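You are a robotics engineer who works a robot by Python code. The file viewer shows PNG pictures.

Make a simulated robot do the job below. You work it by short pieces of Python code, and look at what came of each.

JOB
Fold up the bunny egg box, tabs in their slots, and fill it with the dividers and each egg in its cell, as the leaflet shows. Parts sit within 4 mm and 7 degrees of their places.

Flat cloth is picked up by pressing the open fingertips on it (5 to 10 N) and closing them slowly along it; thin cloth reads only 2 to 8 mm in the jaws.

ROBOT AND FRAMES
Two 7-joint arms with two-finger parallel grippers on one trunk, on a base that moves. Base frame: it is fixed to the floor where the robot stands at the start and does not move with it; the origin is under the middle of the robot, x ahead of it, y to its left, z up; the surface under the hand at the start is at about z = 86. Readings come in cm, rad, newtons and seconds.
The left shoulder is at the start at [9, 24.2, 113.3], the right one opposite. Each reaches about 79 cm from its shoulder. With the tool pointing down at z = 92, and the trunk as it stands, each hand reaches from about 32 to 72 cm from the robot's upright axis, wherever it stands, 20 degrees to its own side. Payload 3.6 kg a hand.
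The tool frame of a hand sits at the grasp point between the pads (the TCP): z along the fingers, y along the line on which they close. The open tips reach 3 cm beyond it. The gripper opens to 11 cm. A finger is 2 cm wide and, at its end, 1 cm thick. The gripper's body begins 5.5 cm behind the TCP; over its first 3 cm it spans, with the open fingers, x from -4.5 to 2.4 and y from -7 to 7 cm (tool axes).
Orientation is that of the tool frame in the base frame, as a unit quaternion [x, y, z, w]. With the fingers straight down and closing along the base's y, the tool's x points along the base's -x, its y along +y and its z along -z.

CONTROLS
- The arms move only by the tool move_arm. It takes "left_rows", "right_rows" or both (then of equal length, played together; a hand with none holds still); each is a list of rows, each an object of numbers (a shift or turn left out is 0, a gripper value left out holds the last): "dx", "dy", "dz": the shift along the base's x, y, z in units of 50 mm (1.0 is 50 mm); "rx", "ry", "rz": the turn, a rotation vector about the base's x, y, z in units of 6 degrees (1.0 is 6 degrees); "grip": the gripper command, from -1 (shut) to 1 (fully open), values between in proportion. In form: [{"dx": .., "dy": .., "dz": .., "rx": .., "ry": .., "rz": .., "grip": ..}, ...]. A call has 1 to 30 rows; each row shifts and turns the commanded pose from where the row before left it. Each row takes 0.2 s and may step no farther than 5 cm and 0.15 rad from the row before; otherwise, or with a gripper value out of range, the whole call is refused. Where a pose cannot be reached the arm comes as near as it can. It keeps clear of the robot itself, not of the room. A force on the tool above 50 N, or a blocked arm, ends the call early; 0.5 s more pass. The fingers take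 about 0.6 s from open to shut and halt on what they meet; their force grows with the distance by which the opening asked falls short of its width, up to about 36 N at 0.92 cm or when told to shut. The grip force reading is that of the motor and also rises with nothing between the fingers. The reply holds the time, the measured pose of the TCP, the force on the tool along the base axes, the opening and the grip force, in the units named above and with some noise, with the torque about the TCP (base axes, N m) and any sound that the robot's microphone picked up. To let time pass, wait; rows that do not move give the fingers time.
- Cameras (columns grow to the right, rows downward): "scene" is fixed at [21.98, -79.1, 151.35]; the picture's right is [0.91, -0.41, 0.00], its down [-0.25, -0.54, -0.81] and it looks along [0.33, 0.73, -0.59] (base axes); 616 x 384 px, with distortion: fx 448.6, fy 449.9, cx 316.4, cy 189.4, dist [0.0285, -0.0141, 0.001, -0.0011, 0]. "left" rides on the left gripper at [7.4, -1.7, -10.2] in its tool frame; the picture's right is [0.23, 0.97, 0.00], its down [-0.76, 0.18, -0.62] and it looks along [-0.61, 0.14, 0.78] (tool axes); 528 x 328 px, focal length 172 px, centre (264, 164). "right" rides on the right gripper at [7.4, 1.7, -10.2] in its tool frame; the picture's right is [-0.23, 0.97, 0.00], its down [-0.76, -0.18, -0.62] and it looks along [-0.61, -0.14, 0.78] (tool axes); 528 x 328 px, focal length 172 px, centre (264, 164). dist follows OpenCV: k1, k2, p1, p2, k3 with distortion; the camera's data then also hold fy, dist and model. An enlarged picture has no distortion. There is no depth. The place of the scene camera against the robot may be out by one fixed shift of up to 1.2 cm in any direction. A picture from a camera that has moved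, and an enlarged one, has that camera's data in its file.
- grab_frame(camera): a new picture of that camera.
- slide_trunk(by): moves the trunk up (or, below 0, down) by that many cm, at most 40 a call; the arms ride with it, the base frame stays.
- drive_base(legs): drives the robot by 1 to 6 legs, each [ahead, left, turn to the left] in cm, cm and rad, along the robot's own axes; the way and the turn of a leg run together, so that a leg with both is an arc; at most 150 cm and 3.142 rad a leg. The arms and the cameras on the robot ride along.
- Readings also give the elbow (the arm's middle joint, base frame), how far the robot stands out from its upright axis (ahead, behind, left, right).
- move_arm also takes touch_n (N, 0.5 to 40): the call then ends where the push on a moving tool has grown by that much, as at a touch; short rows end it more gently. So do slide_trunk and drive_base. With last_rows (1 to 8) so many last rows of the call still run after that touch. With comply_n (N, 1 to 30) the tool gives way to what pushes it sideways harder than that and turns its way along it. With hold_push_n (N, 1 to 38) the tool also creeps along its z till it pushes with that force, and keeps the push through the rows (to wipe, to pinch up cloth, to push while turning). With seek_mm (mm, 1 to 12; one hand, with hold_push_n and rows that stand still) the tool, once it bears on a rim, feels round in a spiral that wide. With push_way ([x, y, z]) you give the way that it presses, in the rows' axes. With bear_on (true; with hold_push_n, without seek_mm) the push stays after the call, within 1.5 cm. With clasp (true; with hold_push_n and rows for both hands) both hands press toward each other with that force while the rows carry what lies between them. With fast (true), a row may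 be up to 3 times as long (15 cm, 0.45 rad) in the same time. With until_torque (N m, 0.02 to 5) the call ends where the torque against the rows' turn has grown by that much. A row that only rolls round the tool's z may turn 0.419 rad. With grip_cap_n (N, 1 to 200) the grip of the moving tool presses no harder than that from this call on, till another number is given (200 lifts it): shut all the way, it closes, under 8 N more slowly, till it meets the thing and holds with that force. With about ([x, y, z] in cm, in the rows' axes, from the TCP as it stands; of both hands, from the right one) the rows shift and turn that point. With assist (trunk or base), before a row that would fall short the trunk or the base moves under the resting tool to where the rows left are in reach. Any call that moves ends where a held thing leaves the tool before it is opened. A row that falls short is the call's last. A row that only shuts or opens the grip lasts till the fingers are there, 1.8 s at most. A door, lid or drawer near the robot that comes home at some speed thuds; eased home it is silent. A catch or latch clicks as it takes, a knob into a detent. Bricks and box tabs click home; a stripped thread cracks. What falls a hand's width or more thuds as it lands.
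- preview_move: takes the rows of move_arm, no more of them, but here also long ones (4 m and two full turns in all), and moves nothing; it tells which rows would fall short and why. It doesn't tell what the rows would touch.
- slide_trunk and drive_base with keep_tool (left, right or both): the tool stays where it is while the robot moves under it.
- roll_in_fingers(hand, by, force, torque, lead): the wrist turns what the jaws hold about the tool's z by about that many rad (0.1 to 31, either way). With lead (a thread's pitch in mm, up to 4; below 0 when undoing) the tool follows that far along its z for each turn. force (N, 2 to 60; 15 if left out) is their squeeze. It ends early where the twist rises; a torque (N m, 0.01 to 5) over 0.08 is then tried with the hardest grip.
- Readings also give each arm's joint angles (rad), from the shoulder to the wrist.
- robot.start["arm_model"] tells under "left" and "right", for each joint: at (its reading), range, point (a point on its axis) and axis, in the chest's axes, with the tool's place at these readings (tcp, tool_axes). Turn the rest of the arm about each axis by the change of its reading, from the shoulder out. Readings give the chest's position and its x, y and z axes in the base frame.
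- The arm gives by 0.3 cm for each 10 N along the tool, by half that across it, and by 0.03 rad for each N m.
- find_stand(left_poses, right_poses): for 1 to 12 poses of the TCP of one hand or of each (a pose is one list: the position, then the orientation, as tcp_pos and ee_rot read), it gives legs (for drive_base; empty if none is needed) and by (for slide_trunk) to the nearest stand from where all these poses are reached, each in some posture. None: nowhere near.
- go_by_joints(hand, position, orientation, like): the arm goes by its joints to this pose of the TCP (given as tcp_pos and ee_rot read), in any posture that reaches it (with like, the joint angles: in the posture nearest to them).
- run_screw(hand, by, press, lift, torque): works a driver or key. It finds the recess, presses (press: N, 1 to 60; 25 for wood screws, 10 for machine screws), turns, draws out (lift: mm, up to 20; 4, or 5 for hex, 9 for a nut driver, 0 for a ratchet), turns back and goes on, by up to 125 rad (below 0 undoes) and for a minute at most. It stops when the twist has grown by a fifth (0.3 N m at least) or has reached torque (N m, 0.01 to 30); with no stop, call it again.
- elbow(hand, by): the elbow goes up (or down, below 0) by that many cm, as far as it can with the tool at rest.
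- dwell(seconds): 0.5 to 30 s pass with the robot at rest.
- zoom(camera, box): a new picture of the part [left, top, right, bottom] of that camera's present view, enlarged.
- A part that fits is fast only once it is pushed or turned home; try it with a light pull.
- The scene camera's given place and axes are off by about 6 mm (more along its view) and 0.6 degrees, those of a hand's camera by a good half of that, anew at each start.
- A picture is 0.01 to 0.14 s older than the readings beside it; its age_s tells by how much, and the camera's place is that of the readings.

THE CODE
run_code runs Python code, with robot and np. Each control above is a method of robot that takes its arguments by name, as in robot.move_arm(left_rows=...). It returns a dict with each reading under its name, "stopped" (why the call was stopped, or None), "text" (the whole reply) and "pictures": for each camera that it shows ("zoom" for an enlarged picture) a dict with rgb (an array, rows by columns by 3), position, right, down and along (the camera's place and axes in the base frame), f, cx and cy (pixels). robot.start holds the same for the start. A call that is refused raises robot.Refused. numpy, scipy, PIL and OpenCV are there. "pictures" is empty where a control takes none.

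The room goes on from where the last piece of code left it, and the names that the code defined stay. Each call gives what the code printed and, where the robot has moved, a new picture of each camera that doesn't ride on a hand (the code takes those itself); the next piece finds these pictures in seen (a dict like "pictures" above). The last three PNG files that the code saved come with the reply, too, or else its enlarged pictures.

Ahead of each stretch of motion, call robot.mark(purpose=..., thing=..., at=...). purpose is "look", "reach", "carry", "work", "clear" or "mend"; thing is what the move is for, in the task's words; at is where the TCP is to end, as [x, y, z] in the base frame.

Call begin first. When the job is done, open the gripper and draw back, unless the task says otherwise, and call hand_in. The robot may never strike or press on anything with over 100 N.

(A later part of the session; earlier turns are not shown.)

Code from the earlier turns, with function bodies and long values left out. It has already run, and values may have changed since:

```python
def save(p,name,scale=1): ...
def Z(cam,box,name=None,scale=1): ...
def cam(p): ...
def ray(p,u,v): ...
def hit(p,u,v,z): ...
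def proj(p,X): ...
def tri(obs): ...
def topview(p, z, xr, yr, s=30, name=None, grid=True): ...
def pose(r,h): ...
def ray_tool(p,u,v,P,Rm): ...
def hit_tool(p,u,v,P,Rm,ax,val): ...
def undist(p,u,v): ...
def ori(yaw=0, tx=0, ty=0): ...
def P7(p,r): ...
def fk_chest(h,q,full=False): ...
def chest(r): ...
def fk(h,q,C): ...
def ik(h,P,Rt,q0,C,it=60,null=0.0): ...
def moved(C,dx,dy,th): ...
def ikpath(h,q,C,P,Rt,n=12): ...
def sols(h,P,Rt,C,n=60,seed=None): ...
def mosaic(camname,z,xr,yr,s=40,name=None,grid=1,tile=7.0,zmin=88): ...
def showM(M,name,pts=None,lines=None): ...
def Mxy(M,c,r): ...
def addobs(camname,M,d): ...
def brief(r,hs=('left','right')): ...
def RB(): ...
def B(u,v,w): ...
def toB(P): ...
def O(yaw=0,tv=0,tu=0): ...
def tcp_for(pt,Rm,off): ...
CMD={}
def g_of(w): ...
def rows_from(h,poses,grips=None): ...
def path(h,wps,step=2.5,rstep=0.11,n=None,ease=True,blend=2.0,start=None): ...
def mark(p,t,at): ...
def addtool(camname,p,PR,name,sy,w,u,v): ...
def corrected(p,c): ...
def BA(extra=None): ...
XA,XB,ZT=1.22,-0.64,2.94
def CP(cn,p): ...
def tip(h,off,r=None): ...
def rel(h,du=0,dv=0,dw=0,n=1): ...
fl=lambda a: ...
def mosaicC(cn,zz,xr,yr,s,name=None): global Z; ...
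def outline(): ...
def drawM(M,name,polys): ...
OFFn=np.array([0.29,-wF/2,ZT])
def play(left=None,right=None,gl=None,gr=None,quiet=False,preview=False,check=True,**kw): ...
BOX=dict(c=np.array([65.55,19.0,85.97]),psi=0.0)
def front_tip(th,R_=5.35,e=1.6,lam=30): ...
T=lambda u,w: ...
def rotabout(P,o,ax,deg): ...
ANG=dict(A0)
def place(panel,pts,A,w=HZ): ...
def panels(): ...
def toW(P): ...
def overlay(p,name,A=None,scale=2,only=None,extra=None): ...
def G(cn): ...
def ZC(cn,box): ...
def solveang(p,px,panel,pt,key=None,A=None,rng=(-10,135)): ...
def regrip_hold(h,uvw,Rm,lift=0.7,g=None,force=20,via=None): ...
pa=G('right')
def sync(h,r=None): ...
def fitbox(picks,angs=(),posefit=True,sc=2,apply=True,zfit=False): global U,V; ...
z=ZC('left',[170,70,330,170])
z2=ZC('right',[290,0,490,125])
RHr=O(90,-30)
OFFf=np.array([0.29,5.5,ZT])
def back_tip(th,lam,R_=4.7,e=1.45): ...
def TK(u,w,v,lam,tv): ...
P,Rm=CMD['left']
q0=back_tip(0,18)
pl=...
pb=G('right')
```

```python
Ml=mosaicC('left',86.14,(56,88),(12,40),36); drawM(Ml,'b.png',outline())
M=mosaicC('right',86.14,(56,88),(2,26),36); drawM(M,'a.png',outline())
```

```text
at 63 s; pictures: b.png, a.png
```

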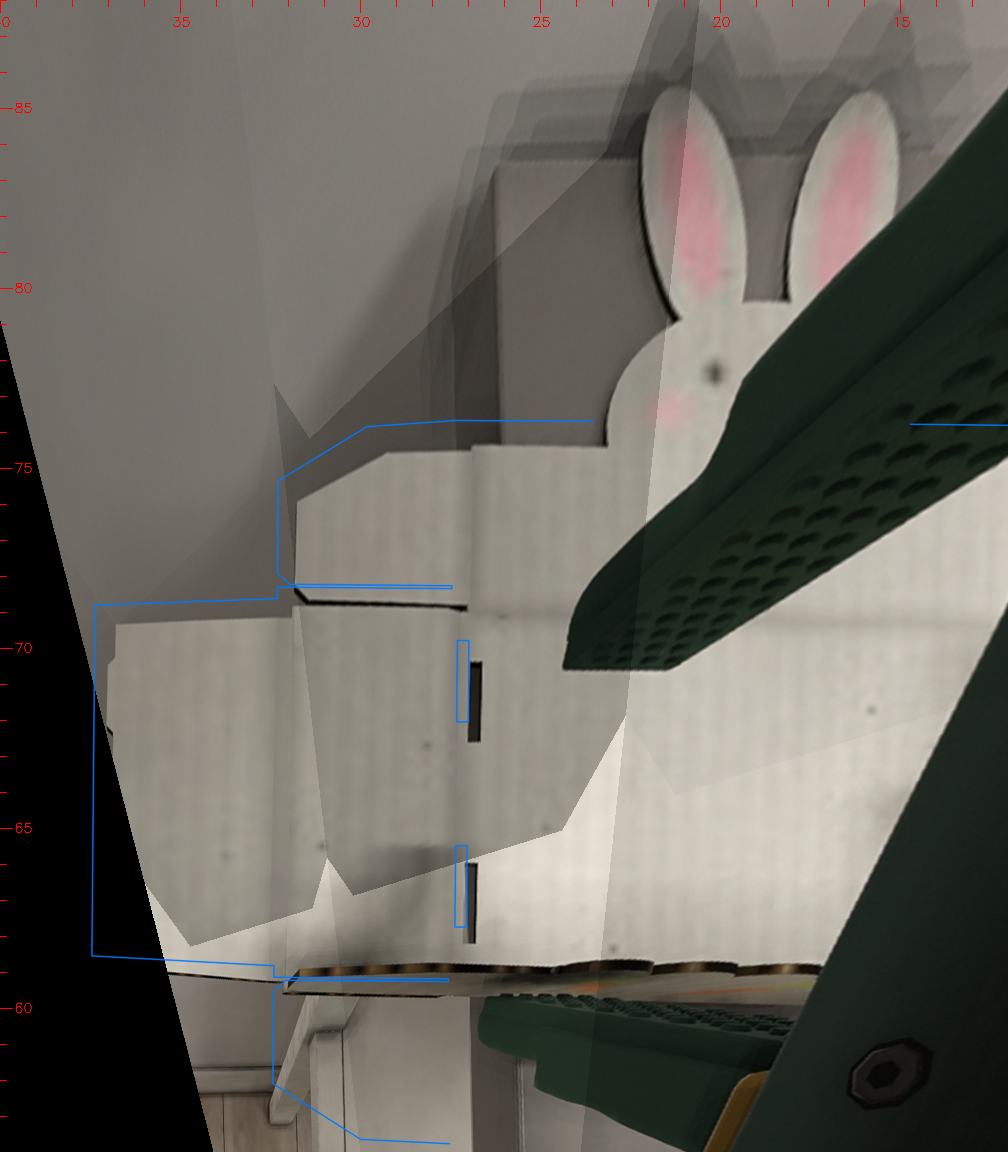

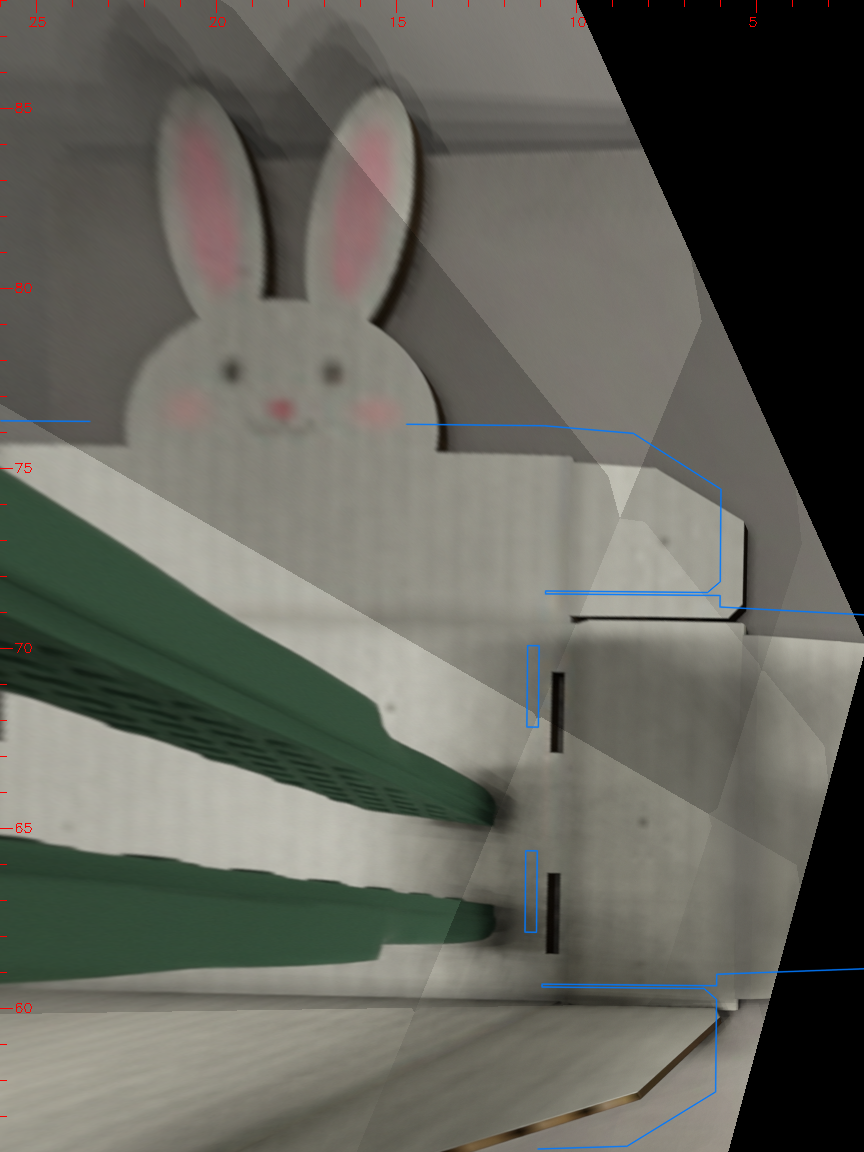

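```python
BOX['c']=np.array([65.56,18.72,85.97]); BOX['psi']=-1.1; U=RB().apply([1,0,0]); V=RB().apply([0,1,0])
vK=8.8
pl=path('left',[(P+[-0.8,0,3.5],Rm),TK(7.0,6.0,vK,5,0),TK(10.4,1.0,vK,18,0)],step=1.8,blend=1.2)
mark('reach','bunny wall of the box',TK(q0[0]+0.45,q0[1],vK,18,0)[0])
r=play(left=pl,gl=[None,None,None,1.0],quiet=True)
pl=[TK(10.45,0.3,vK,18,0),TK(10.45,-0.4,vK,18,0),TK(10.35,-1.0,vK,18,0),TK(q0[0]+0.45,q0[1]-0.05,vK,18,0)]
r=play(left=pl,touch_n=4); print(tip('left',OFFf))
z=ZC('left',[280,100,400,175]); overlay(z,'a.png')
```

```text
t=68.2 stopped=None
 left: p=[71.6, 27.14, 89.02] q=[0.705, 0.692, -0.108, -0.113] F=[-0.4, 0.0, -0.1] M=[0.01, -0.01, -0.01] w=10.97 gf=0.0
 right: p=[63.95, 11.7, 89.26] q=[-0.679, 0.686, 0.183, 0.187] F=[0.0, -0.8, 24.7] M=[0.12, 0.06, -0.01] w=2.04 gf=0.0 
 left joints allow a turn about the tool's z of: [2.967, -3.665]
[10.20103812  8.84260257 -1.4430524 ]
at 68 s; pictures: scene, a.png
```

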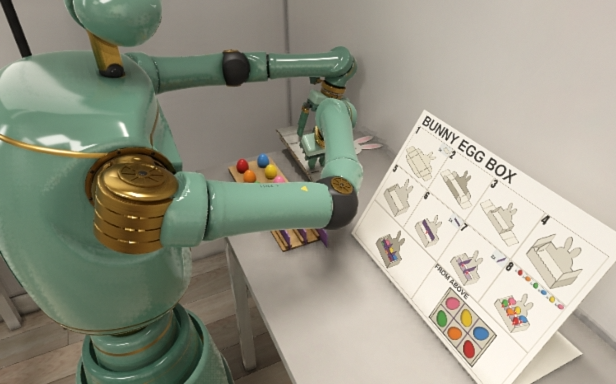

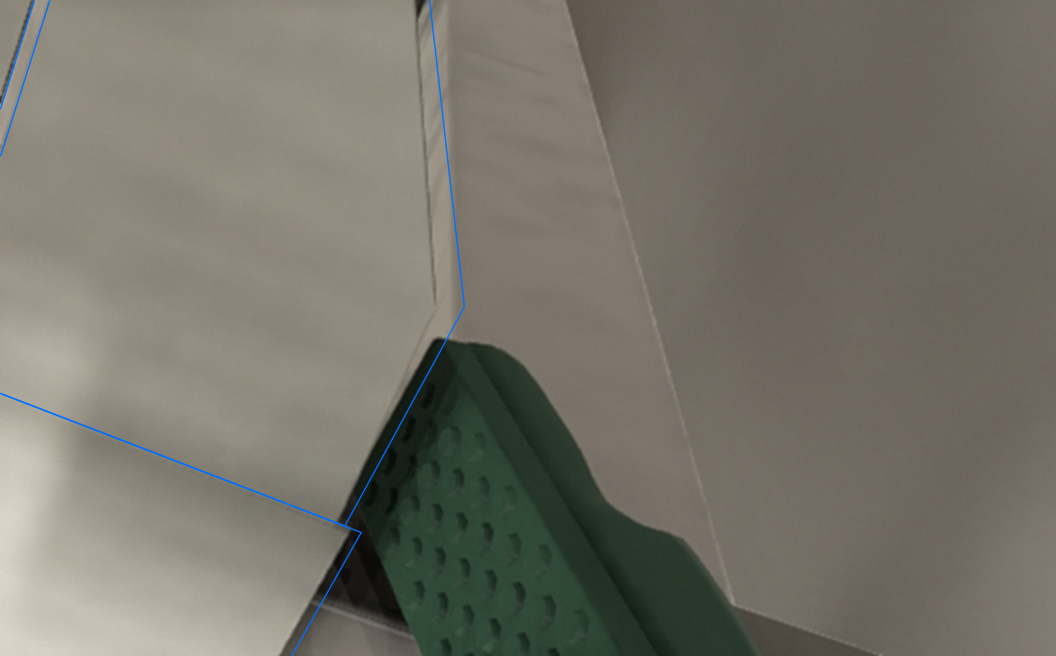

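```python
def KP(th,bias=0.0):
    lam=np.interp(th,[0,50,95,150,180],[18,18,4,4,0.5]); tv=np.interp(th,[0,15,55,100],[0,0,9,16]); v=np.interp(th,[0,15,55,80,110],[vK,vK,8.5,8.4,7.6])
    q=back_tip(th,lam); return TK(q[0]-bias,q[1],v,lam,tv)
pl=[TK(q0[0]+0.05,q0[1]-0.05,vK,18,0),KP(0,0.22)]+[KP(t,0.25) for t in (3,8,14,21,29,37,45,52)]
mark('work','bunny wall (fold up)',pl[-1][0])
r=play(left=pl,touch_n=14); print(tip('left',OFFf))
ANG['K']=52; overlay(G('left'),'a.png'); overlay(G('right'),'b.png')
```

```text
t=70.8 stopped=None
 left: p=[69.14, 27.42, 92.79] q=[0.694, 0.7, -0.155, -0.058] F=[1.9, -0.2, -1.1] M=[-0.03, -0.02, 0.03] w=11.01 gf=0.9
 right: p=[63.93, 11.72, 89.26] q=[-0.682, 0.683, 0.184, 0.187] F=[-0.5, -1.0, 24.3] M=[0.14, 0.08, 0.2] w=2.04 gf=0.0 
 left joints allow a turn about the tool's z of: [3.142, -3.665]
[7.78452713 8.66890947 2.36445506]
at 71 s; pictures: scene, a.png, b.png
```

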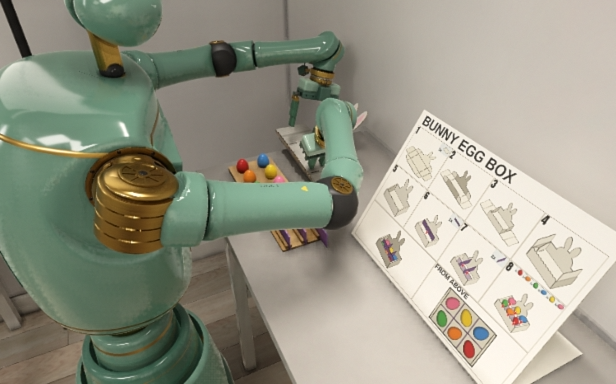

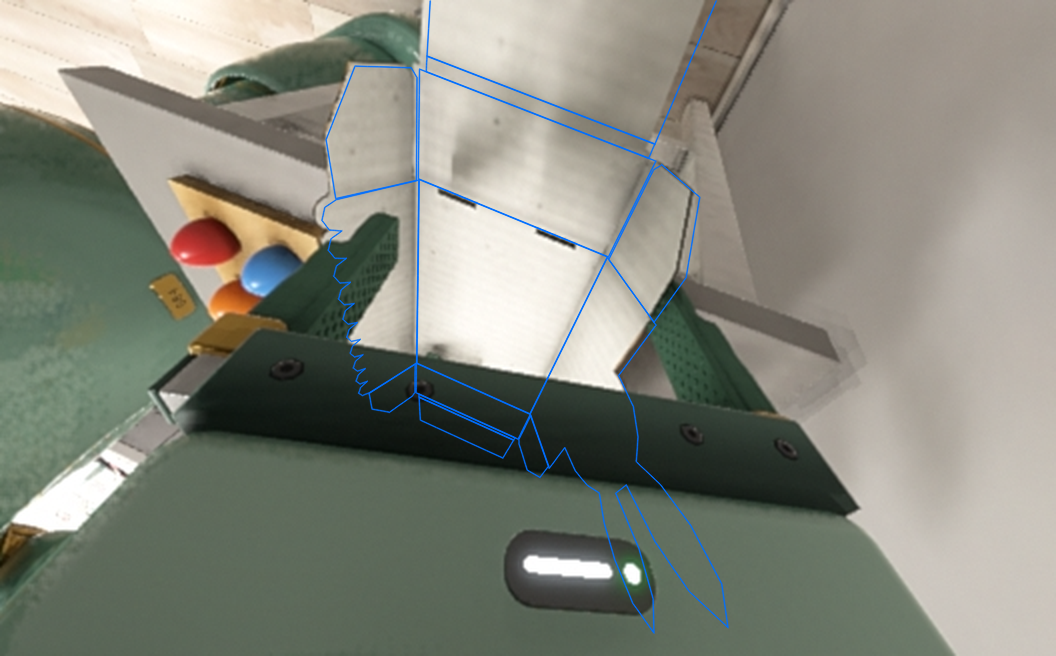

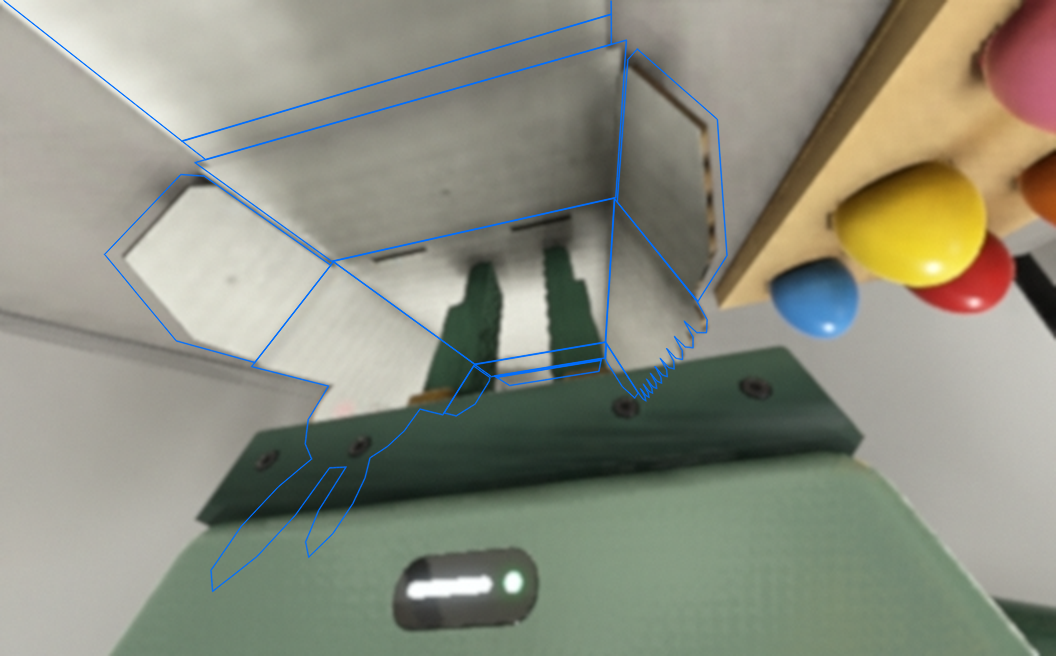

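```python
pl=[KP(t,0.1) for t in (60,69,78,87,96,105,114,123,131,137,140)]
mark('work','bunny wall (overfold so that it stays up)',pl[-1][0])
r=play(left=pl,touch_n=8); print(tip('left',OFFf),tip('left',[.29,-5.5,ZT]))
ANG['K']=140; ANG['F']=35; overlay(G('left'),'a.png'); overlay(G('right'),'b.png'); z=ZC('right',[180,90,340,190]); save(z,'c.png',2)
```

```text
t=73.8 stopped=None
 left: p=[63.42, 26.97, 91.77] q=[0.703, 0.697, -0.12, 0.075] F=[1.8, 0.9, 4.0] M=[0.04, -0.15, 0.01] w=11.01 gf=0.7
 right: p=[63.92, 11.72, 89.26] q=[-0.682, 0.682, 0.186, 0.187] F=[-0.2, -1.2, 23.8] M=[0.17, 0.01, 0.19] w=2.04 gf=0.0 
 left joints allow a turn about the tool's z of: [3.316, -3.491]
[3.01279366 7.69196809 2.55844667] [-7.96614005  7.67011349  3.23854742]
at 74 s; pictures: scene, a.png, b.png, c.png
```

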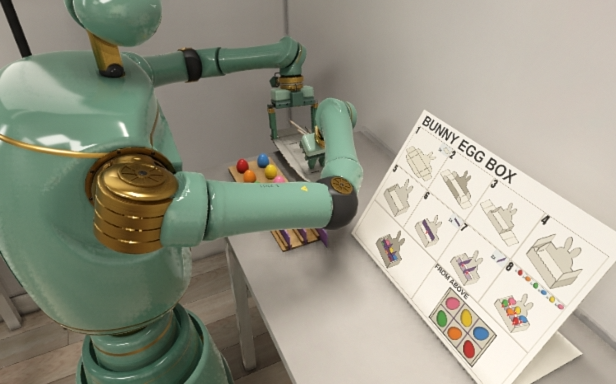

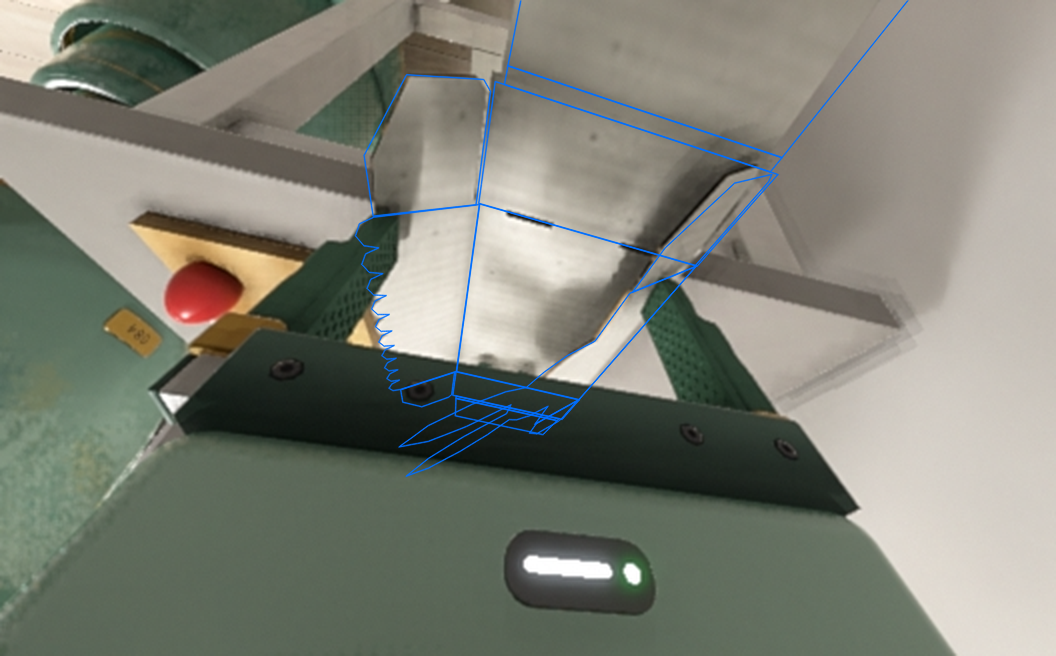

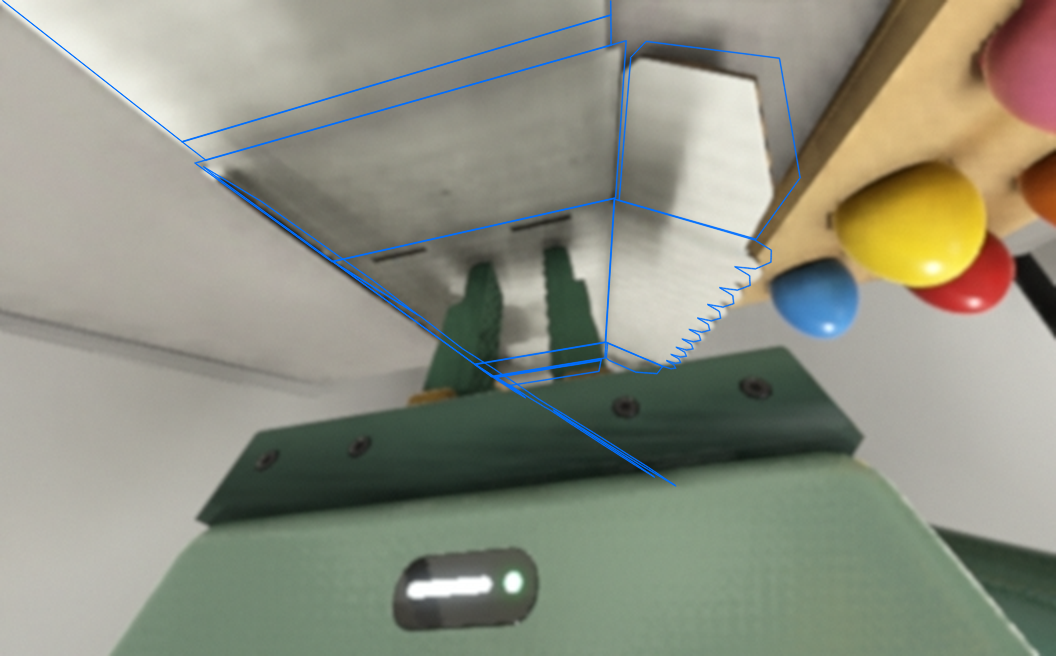

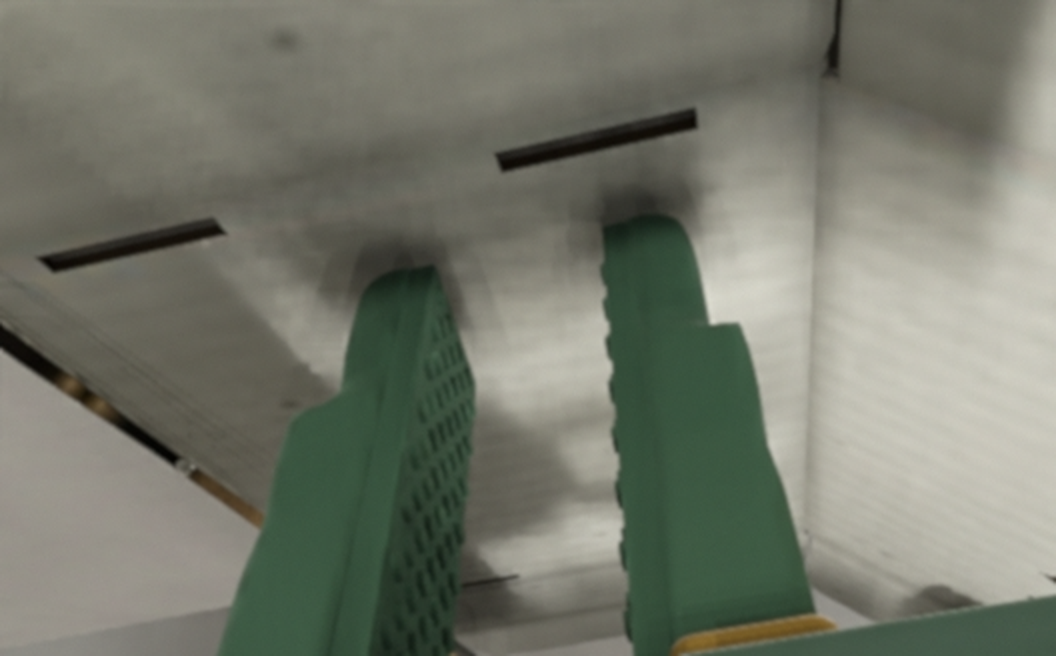

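```python
pl=[KP(t,0.0) for t in (146,152,158,163,168,172,176,179)]
mark('work','bunny wall (overfold so that it stays up)',pl[-1][0])
r=play(left=pl+[pl[-1]]*2,touch_n=8); print(tip('left',OFFf),tip('left',[.29,-5.5,ZT]))
ANG['K']=175; ANG['F']=8; overlay(G('left'),'a.png'); overlay(G('right'),'b.png'); z=ZC('right',[180,90,340,190]); save(z,'c.png',2)
```

```text
t=75.2 stopped=stopped in row 4 (left hand): the force on the tool changed by as much as was asked; the commanded pose now lies on the row's line, as far along as the tool got
 left: p=[63.41, 27.08, 91.66] q=[0.704, 0.696, -0.115, 0.079] F=[2.5, -1.0, 4.2] M=[-0.02, -0.21, 0.01] w=10.97 gf=0.7
 right: p=[63.92, 11.72, 89.26] q=[-0.681, 0.683, 0.186, 0.187] F=[0.4, -1.8, 25.5] M=[0.17, 0.07, 0.15] w=2.04 gf=0.2 
 left joints allow a turn about the tool's z of: [3.316, -3.491] | stopped in row 4 (left hand): the force on the tool changed by as much as was asked; the commanded pose now lies on the row's line, as far along as the tool got
[3.04172958 7.80077239 2.51683151] [-7.94512038  7.78997544  3.05442938]
at 75 s; pictures: scene, a.png, b.png, c.png
```

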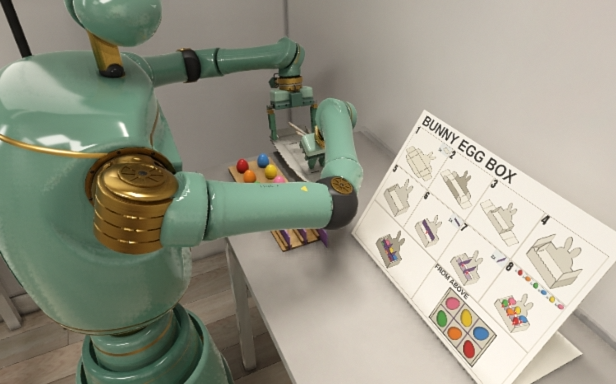

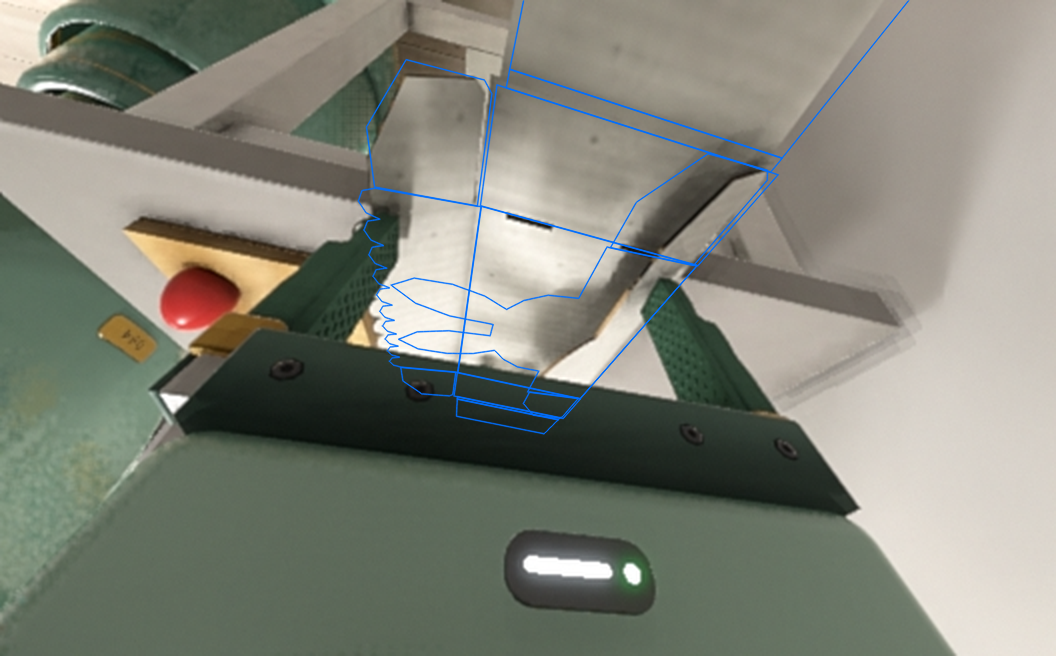

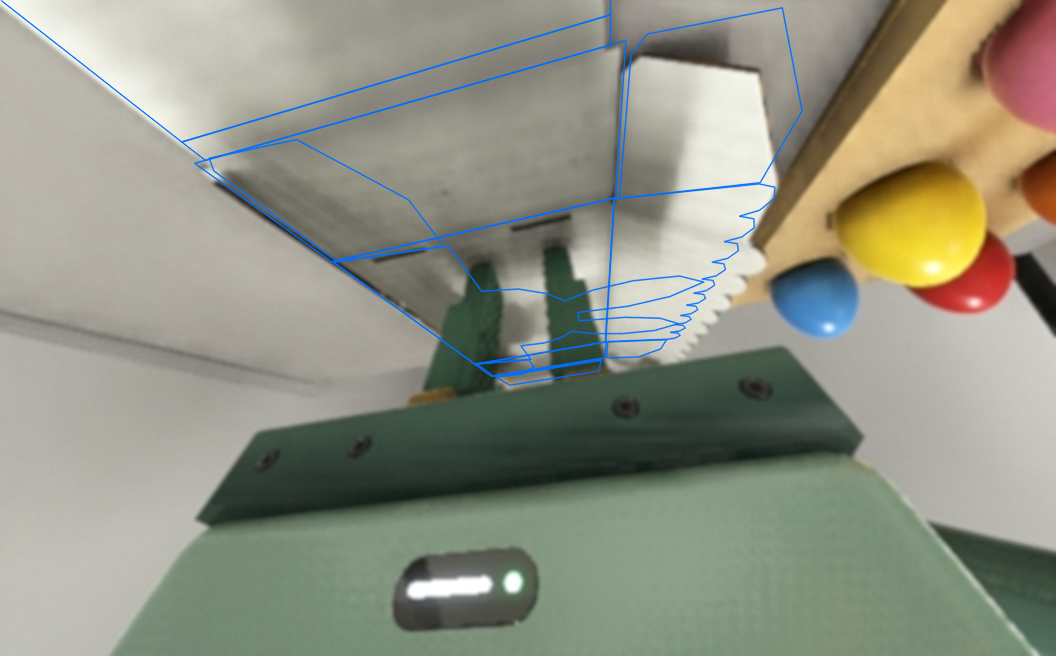

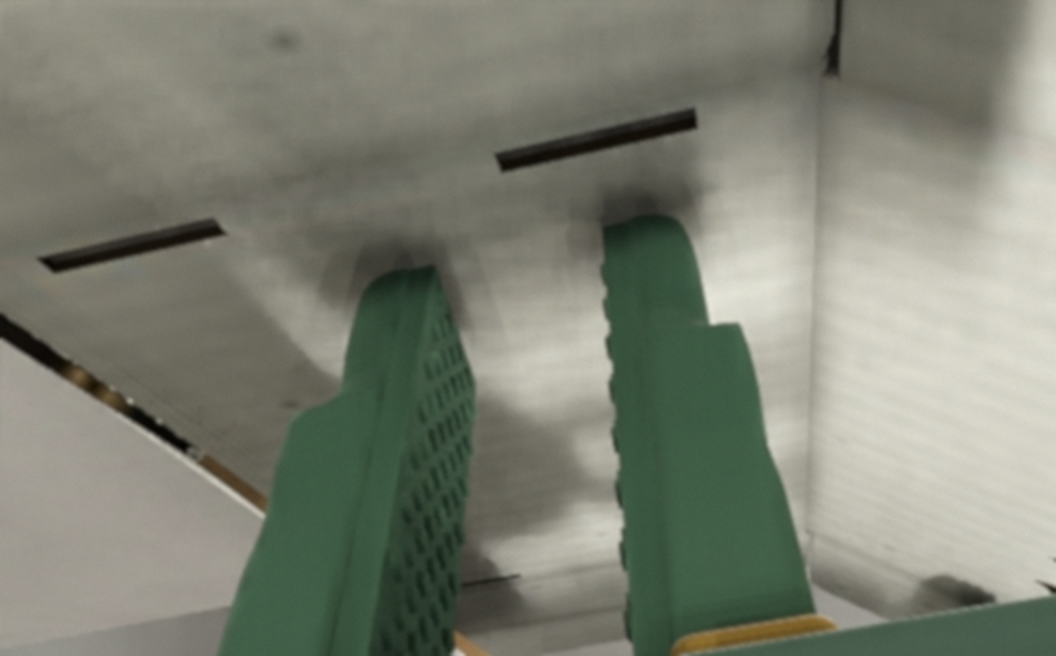

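```python
for i in range(4):
    r=robot.dwell(seconds=2.0); last=r
    print(r['clock'],r['left_contact_force'],r['left_moment'],r['left_finger_force'],r['left_tcp_pos'],r['right_contact_force'])
zs=ZC('scene',[265,90,355,180]); save(zs,'a.png',2)
```

```text
77.2 [3.2, 0.6, 2.3] [0.02, -0.16, 0.06] 1.3 [63.38, 27.07, 91.67] [-0.4, -1.5, 25.0]
79.2 [3.1, 0.5, 2.7] [0.04, -0.18, 0.08] 1.0 [63.37, 27.07, 91.67] [-0.6, -1.4, 25.2]
81.2 [1.8, 1.5, 1.9] [0.03, -0.17, 0.1] 1.3 [63.36, 27.07, 91.68] [-1.6, -0.7, 25.0]
83.2 [1.9, 0.8, 2.6] [0.04, -0.17, 0.09] 1.1 [63.36, 27.07, 91.68] [-1.3, -1.0, 25.0]
at 83 s; pictures: scene, a.png
```

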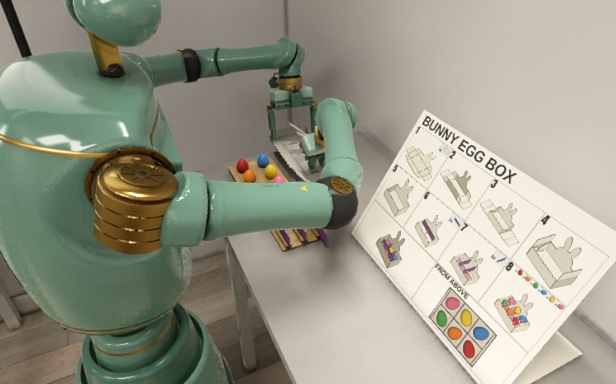

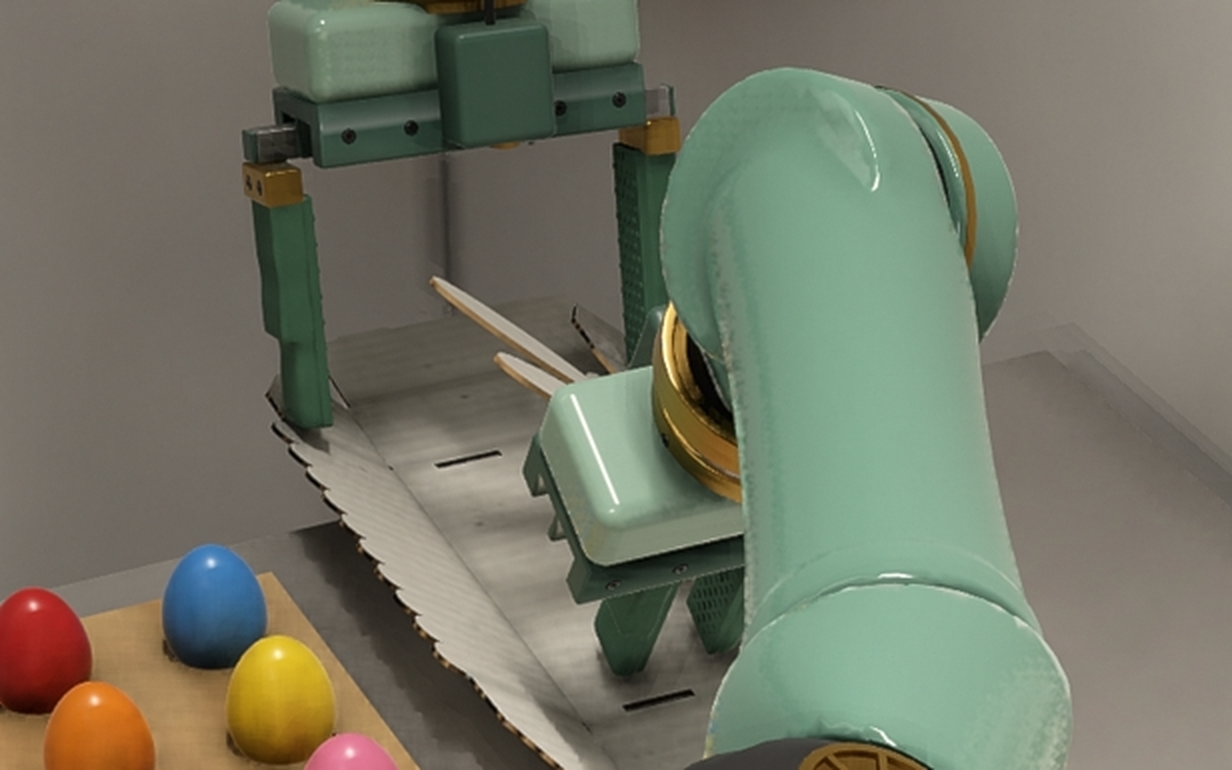

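```python
z=ZC('right',[180,90,340,190])
PR_,RR_=pose(last,'right')
def hitB(p,px,ax,val,sc=2):
    o,d=ray(p,(px[0]+.5)/sc-.5,(px[1]+.5)/sc-.5); o=toB(o); d=RB().inv().apply(d); return o+d*(val-o[ax])/d[ax]
print('edge at v=-8.2',hitB(z,(192,452),1,-8.2).round(2))
for px in ((290,420),(345,385),(365,290)): 
    X=hit_tool(z,px[0]/2,px[1]/2,PR_,RR_,0,XA); print(X.round(2),toB(PR_+RR_.apply(X)).round(2))
print('slot',hitB(z,(133,245),2,0.17).round(2),hitB(z,(597,138),2,0.17).round(2))
print(solveang(zs,(432/2,281/2),'K',(20.25,2.75),rng=(100,180)),solveang(zs,(498/2,357/2),'K',(20.25,-2.75),rng=(100,180)))
print(hitB(zs,(468,459),2,.17).round(2),hitB(zs,(659,700),2,.17).round(2))
ANG['K']=141;ANG['F']=33; overlay(zs,'a.png'); overlay(z,'b.png')
```

```text
edge at v=-8.2 [ 1.85 -8.2   3.16]
[ 1.22 -2.24 -0.44] [ 0.73 -8.26  3.05]
[ 1.22 -1.71  0.02] [ 0.2  -8.05  2.66]
[ 1.22 -1.77  2.05] [ 0.25 -7.02  0.91]
slot [ 2.78 -7.83  0.17] [-2.8  -7.9   0.17]
(np.float64(139.5), np.float64(0.1)) (np.float64(139.0), np.float64(0.08))
[-3.17  7.51  0.17] [-2.95 -8.36  0.17]
at 83 s; pictures: a.png, b.png
```

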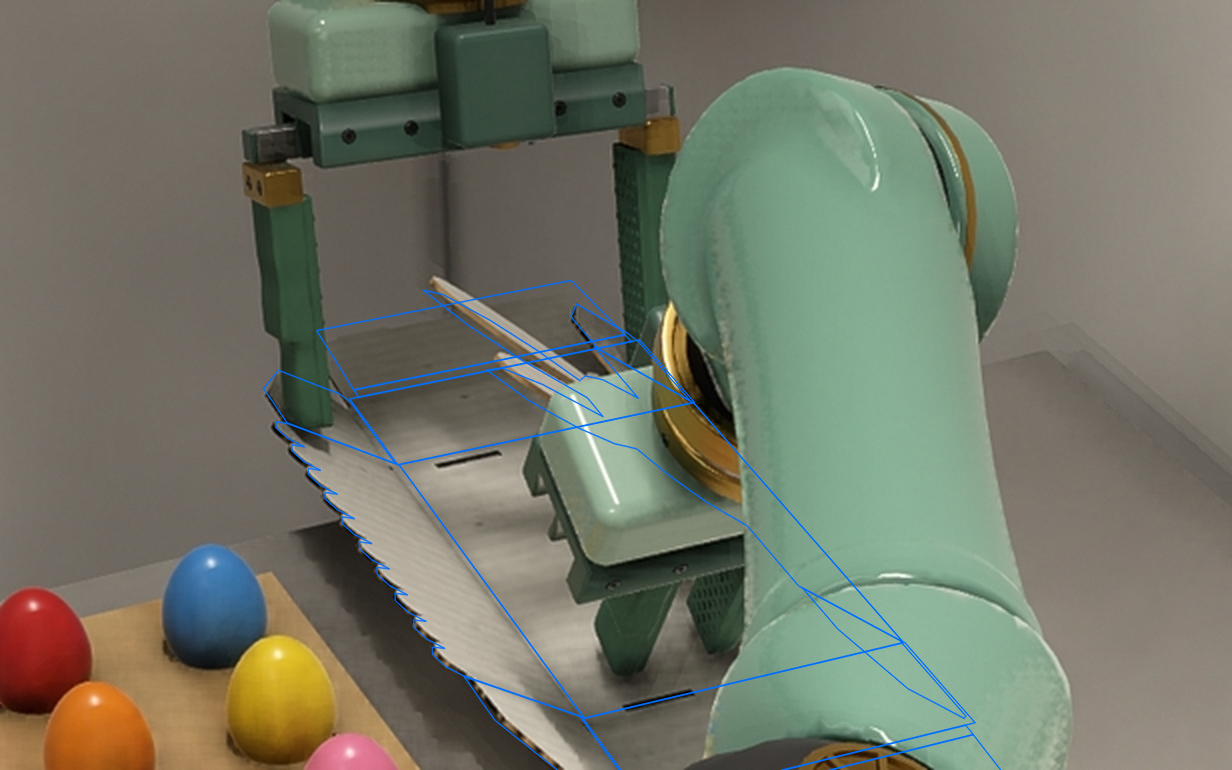

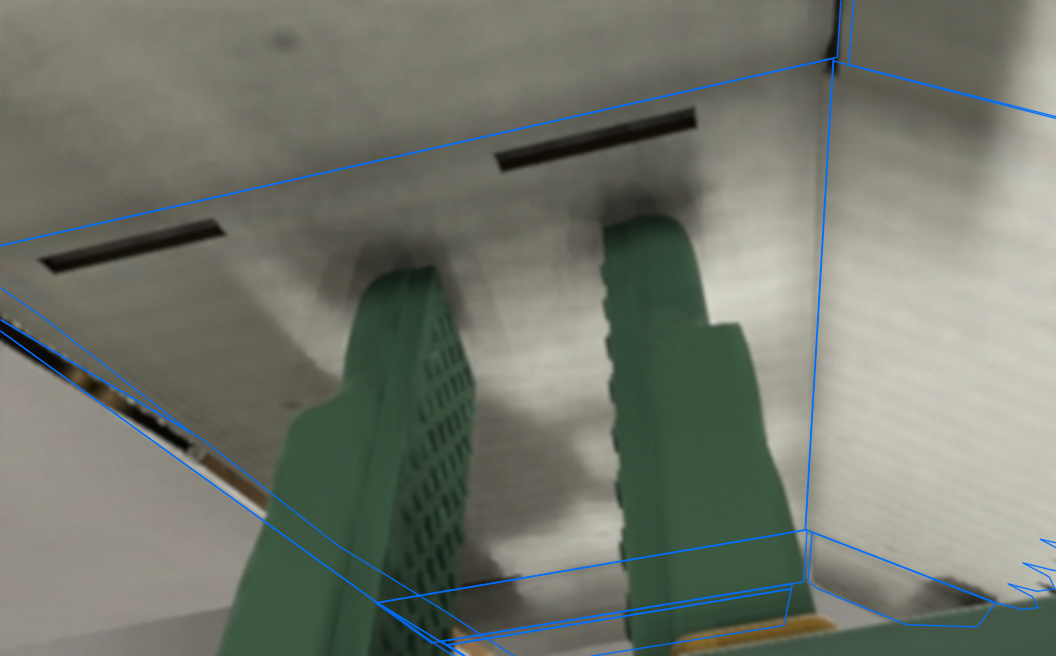

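```python
sync('left')
pl=[KP(t,0.0) for t in (136,126,113,100,87,75,65,58)]
mark('clear','bunny wall',pl[-1][0])
r=play(left=pl); print(tip('left',OFFf),tip('left',[.29,-5.5,ZT]))
ANG['K']=72; ANG['F']=70; pl_=G('left'); overlay(pl_,'a.png'); pr_=G('right'); overlay(pr_,'b.png'); zs=ZC('scene',[265,90,375,180]); overlay(zs,'c.png')
```

```text
t=85.3 stopped=None
 left: p=[68.66, 27.28, 92.95] q=[0.698, 0.698, -0.156, -0.038] F=[-0.8, -0.3, -0.3] M=[0.01, -0.03, -0.02] w=10.97 gf=0.1
 right: p=[63.9, 11.72, 89.26] q=[-0.682, 0.683, 0.184, 0.186] F=[-0.2, -2.1, 24.5] M=[0.12, 0.03, 0.15] w=2.04 gf=0.0 
 left joints allow a turn about the tool's z of: [3.142, -3.665]
[7.43082411 8.38006834 2.65454375] [-3.15814006  8.42856091  5.63304779]
at 85 s; pictures: scene, a.png, b.png, c.png
```

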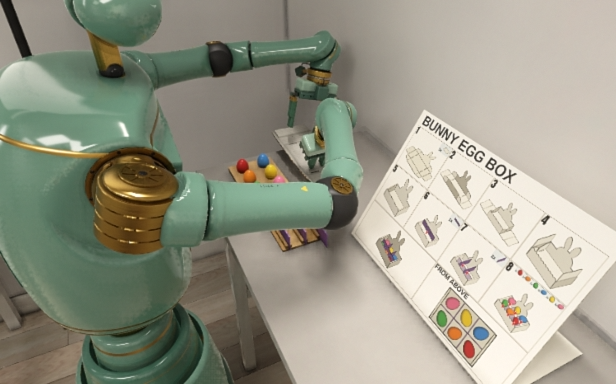

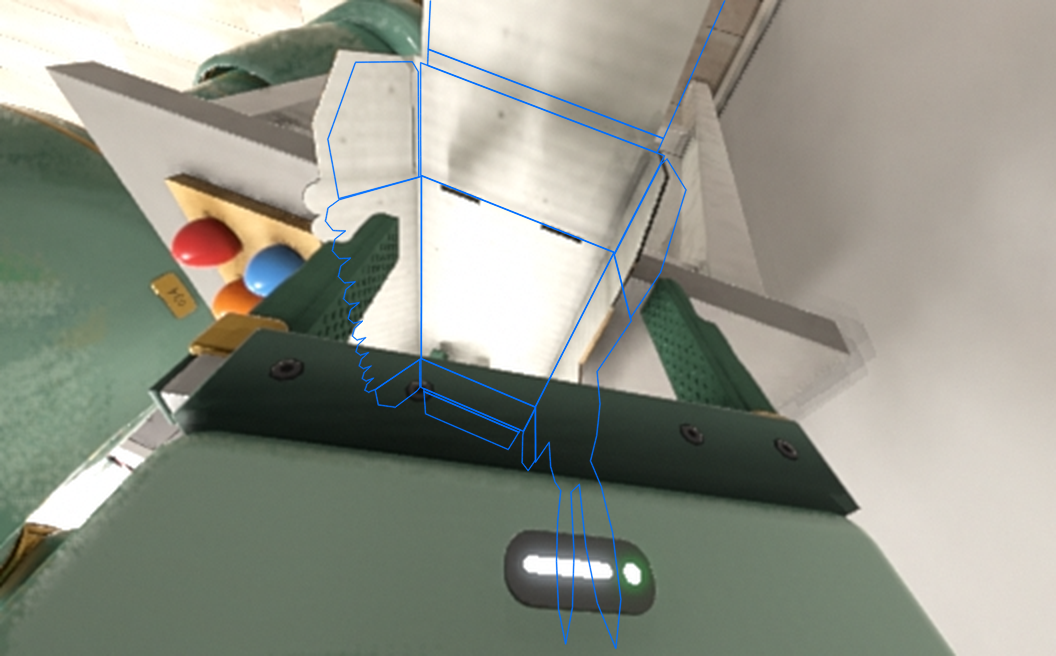

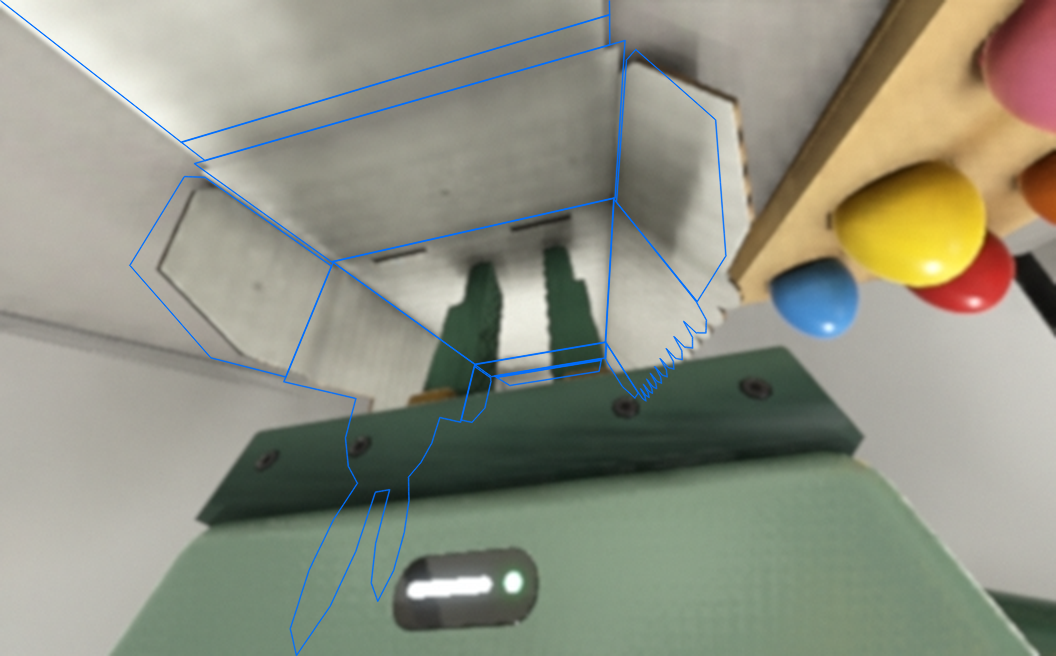

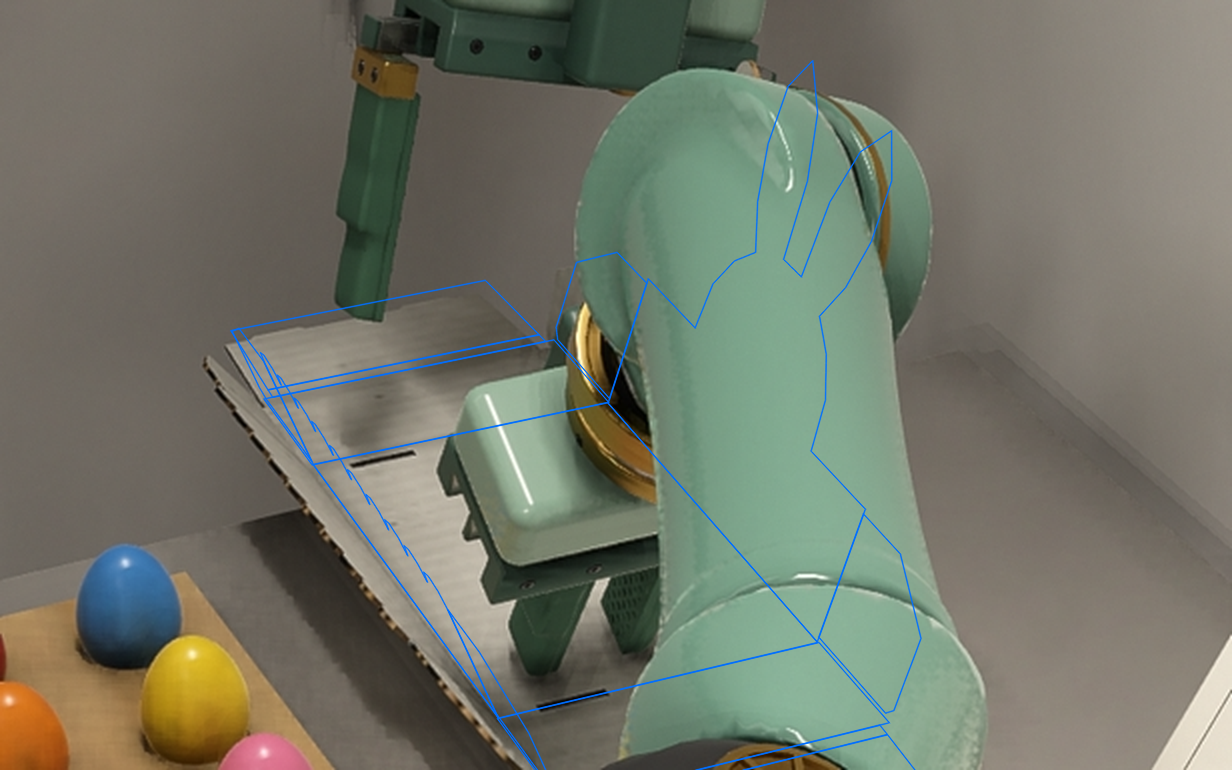

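```python
print(solveang(pl_,(612/2,312/2),'K',(10.09,8.2)),solveang(zs,(748/2,62/2),'K',(20.25,2.75)),solveang(pr_,(371/2,401/2),'K',(10.1,-4.39)))
print(solveang(pl_,(317/2,178/2),'F',(-9.92,8.2)),solveang(pr_,(730/2,274/2),'F',(-9.92,-8.2)))
za=ZC('left',[270,60,390,200]); save(za,'a.png',2)
r=robot.dwell(seconds=4.0); last=r
zb=ZC('left',[270,60,390,200]); save(zb,'b.png',2)
zs2=ZC('scene',[265,90,375,180]); print(np.abs(zs2['rgb'].astype(int)-zs['rgb'].astype(int)).mean())
save(zs2,'c.png',2);
```

```text
(np.float64(82.5), np.float64(0.14)) (np.float64(81.0), np.float64(0.2)) (np.float64(82.0), np.float64(0.09))
(np.float64(47.5), np.float64(0.2)) (np.float64(53.5), np.float64(0.03))
1.45856524427953
at 89 s; pictures: scene, a.png, b.png, c.png
```

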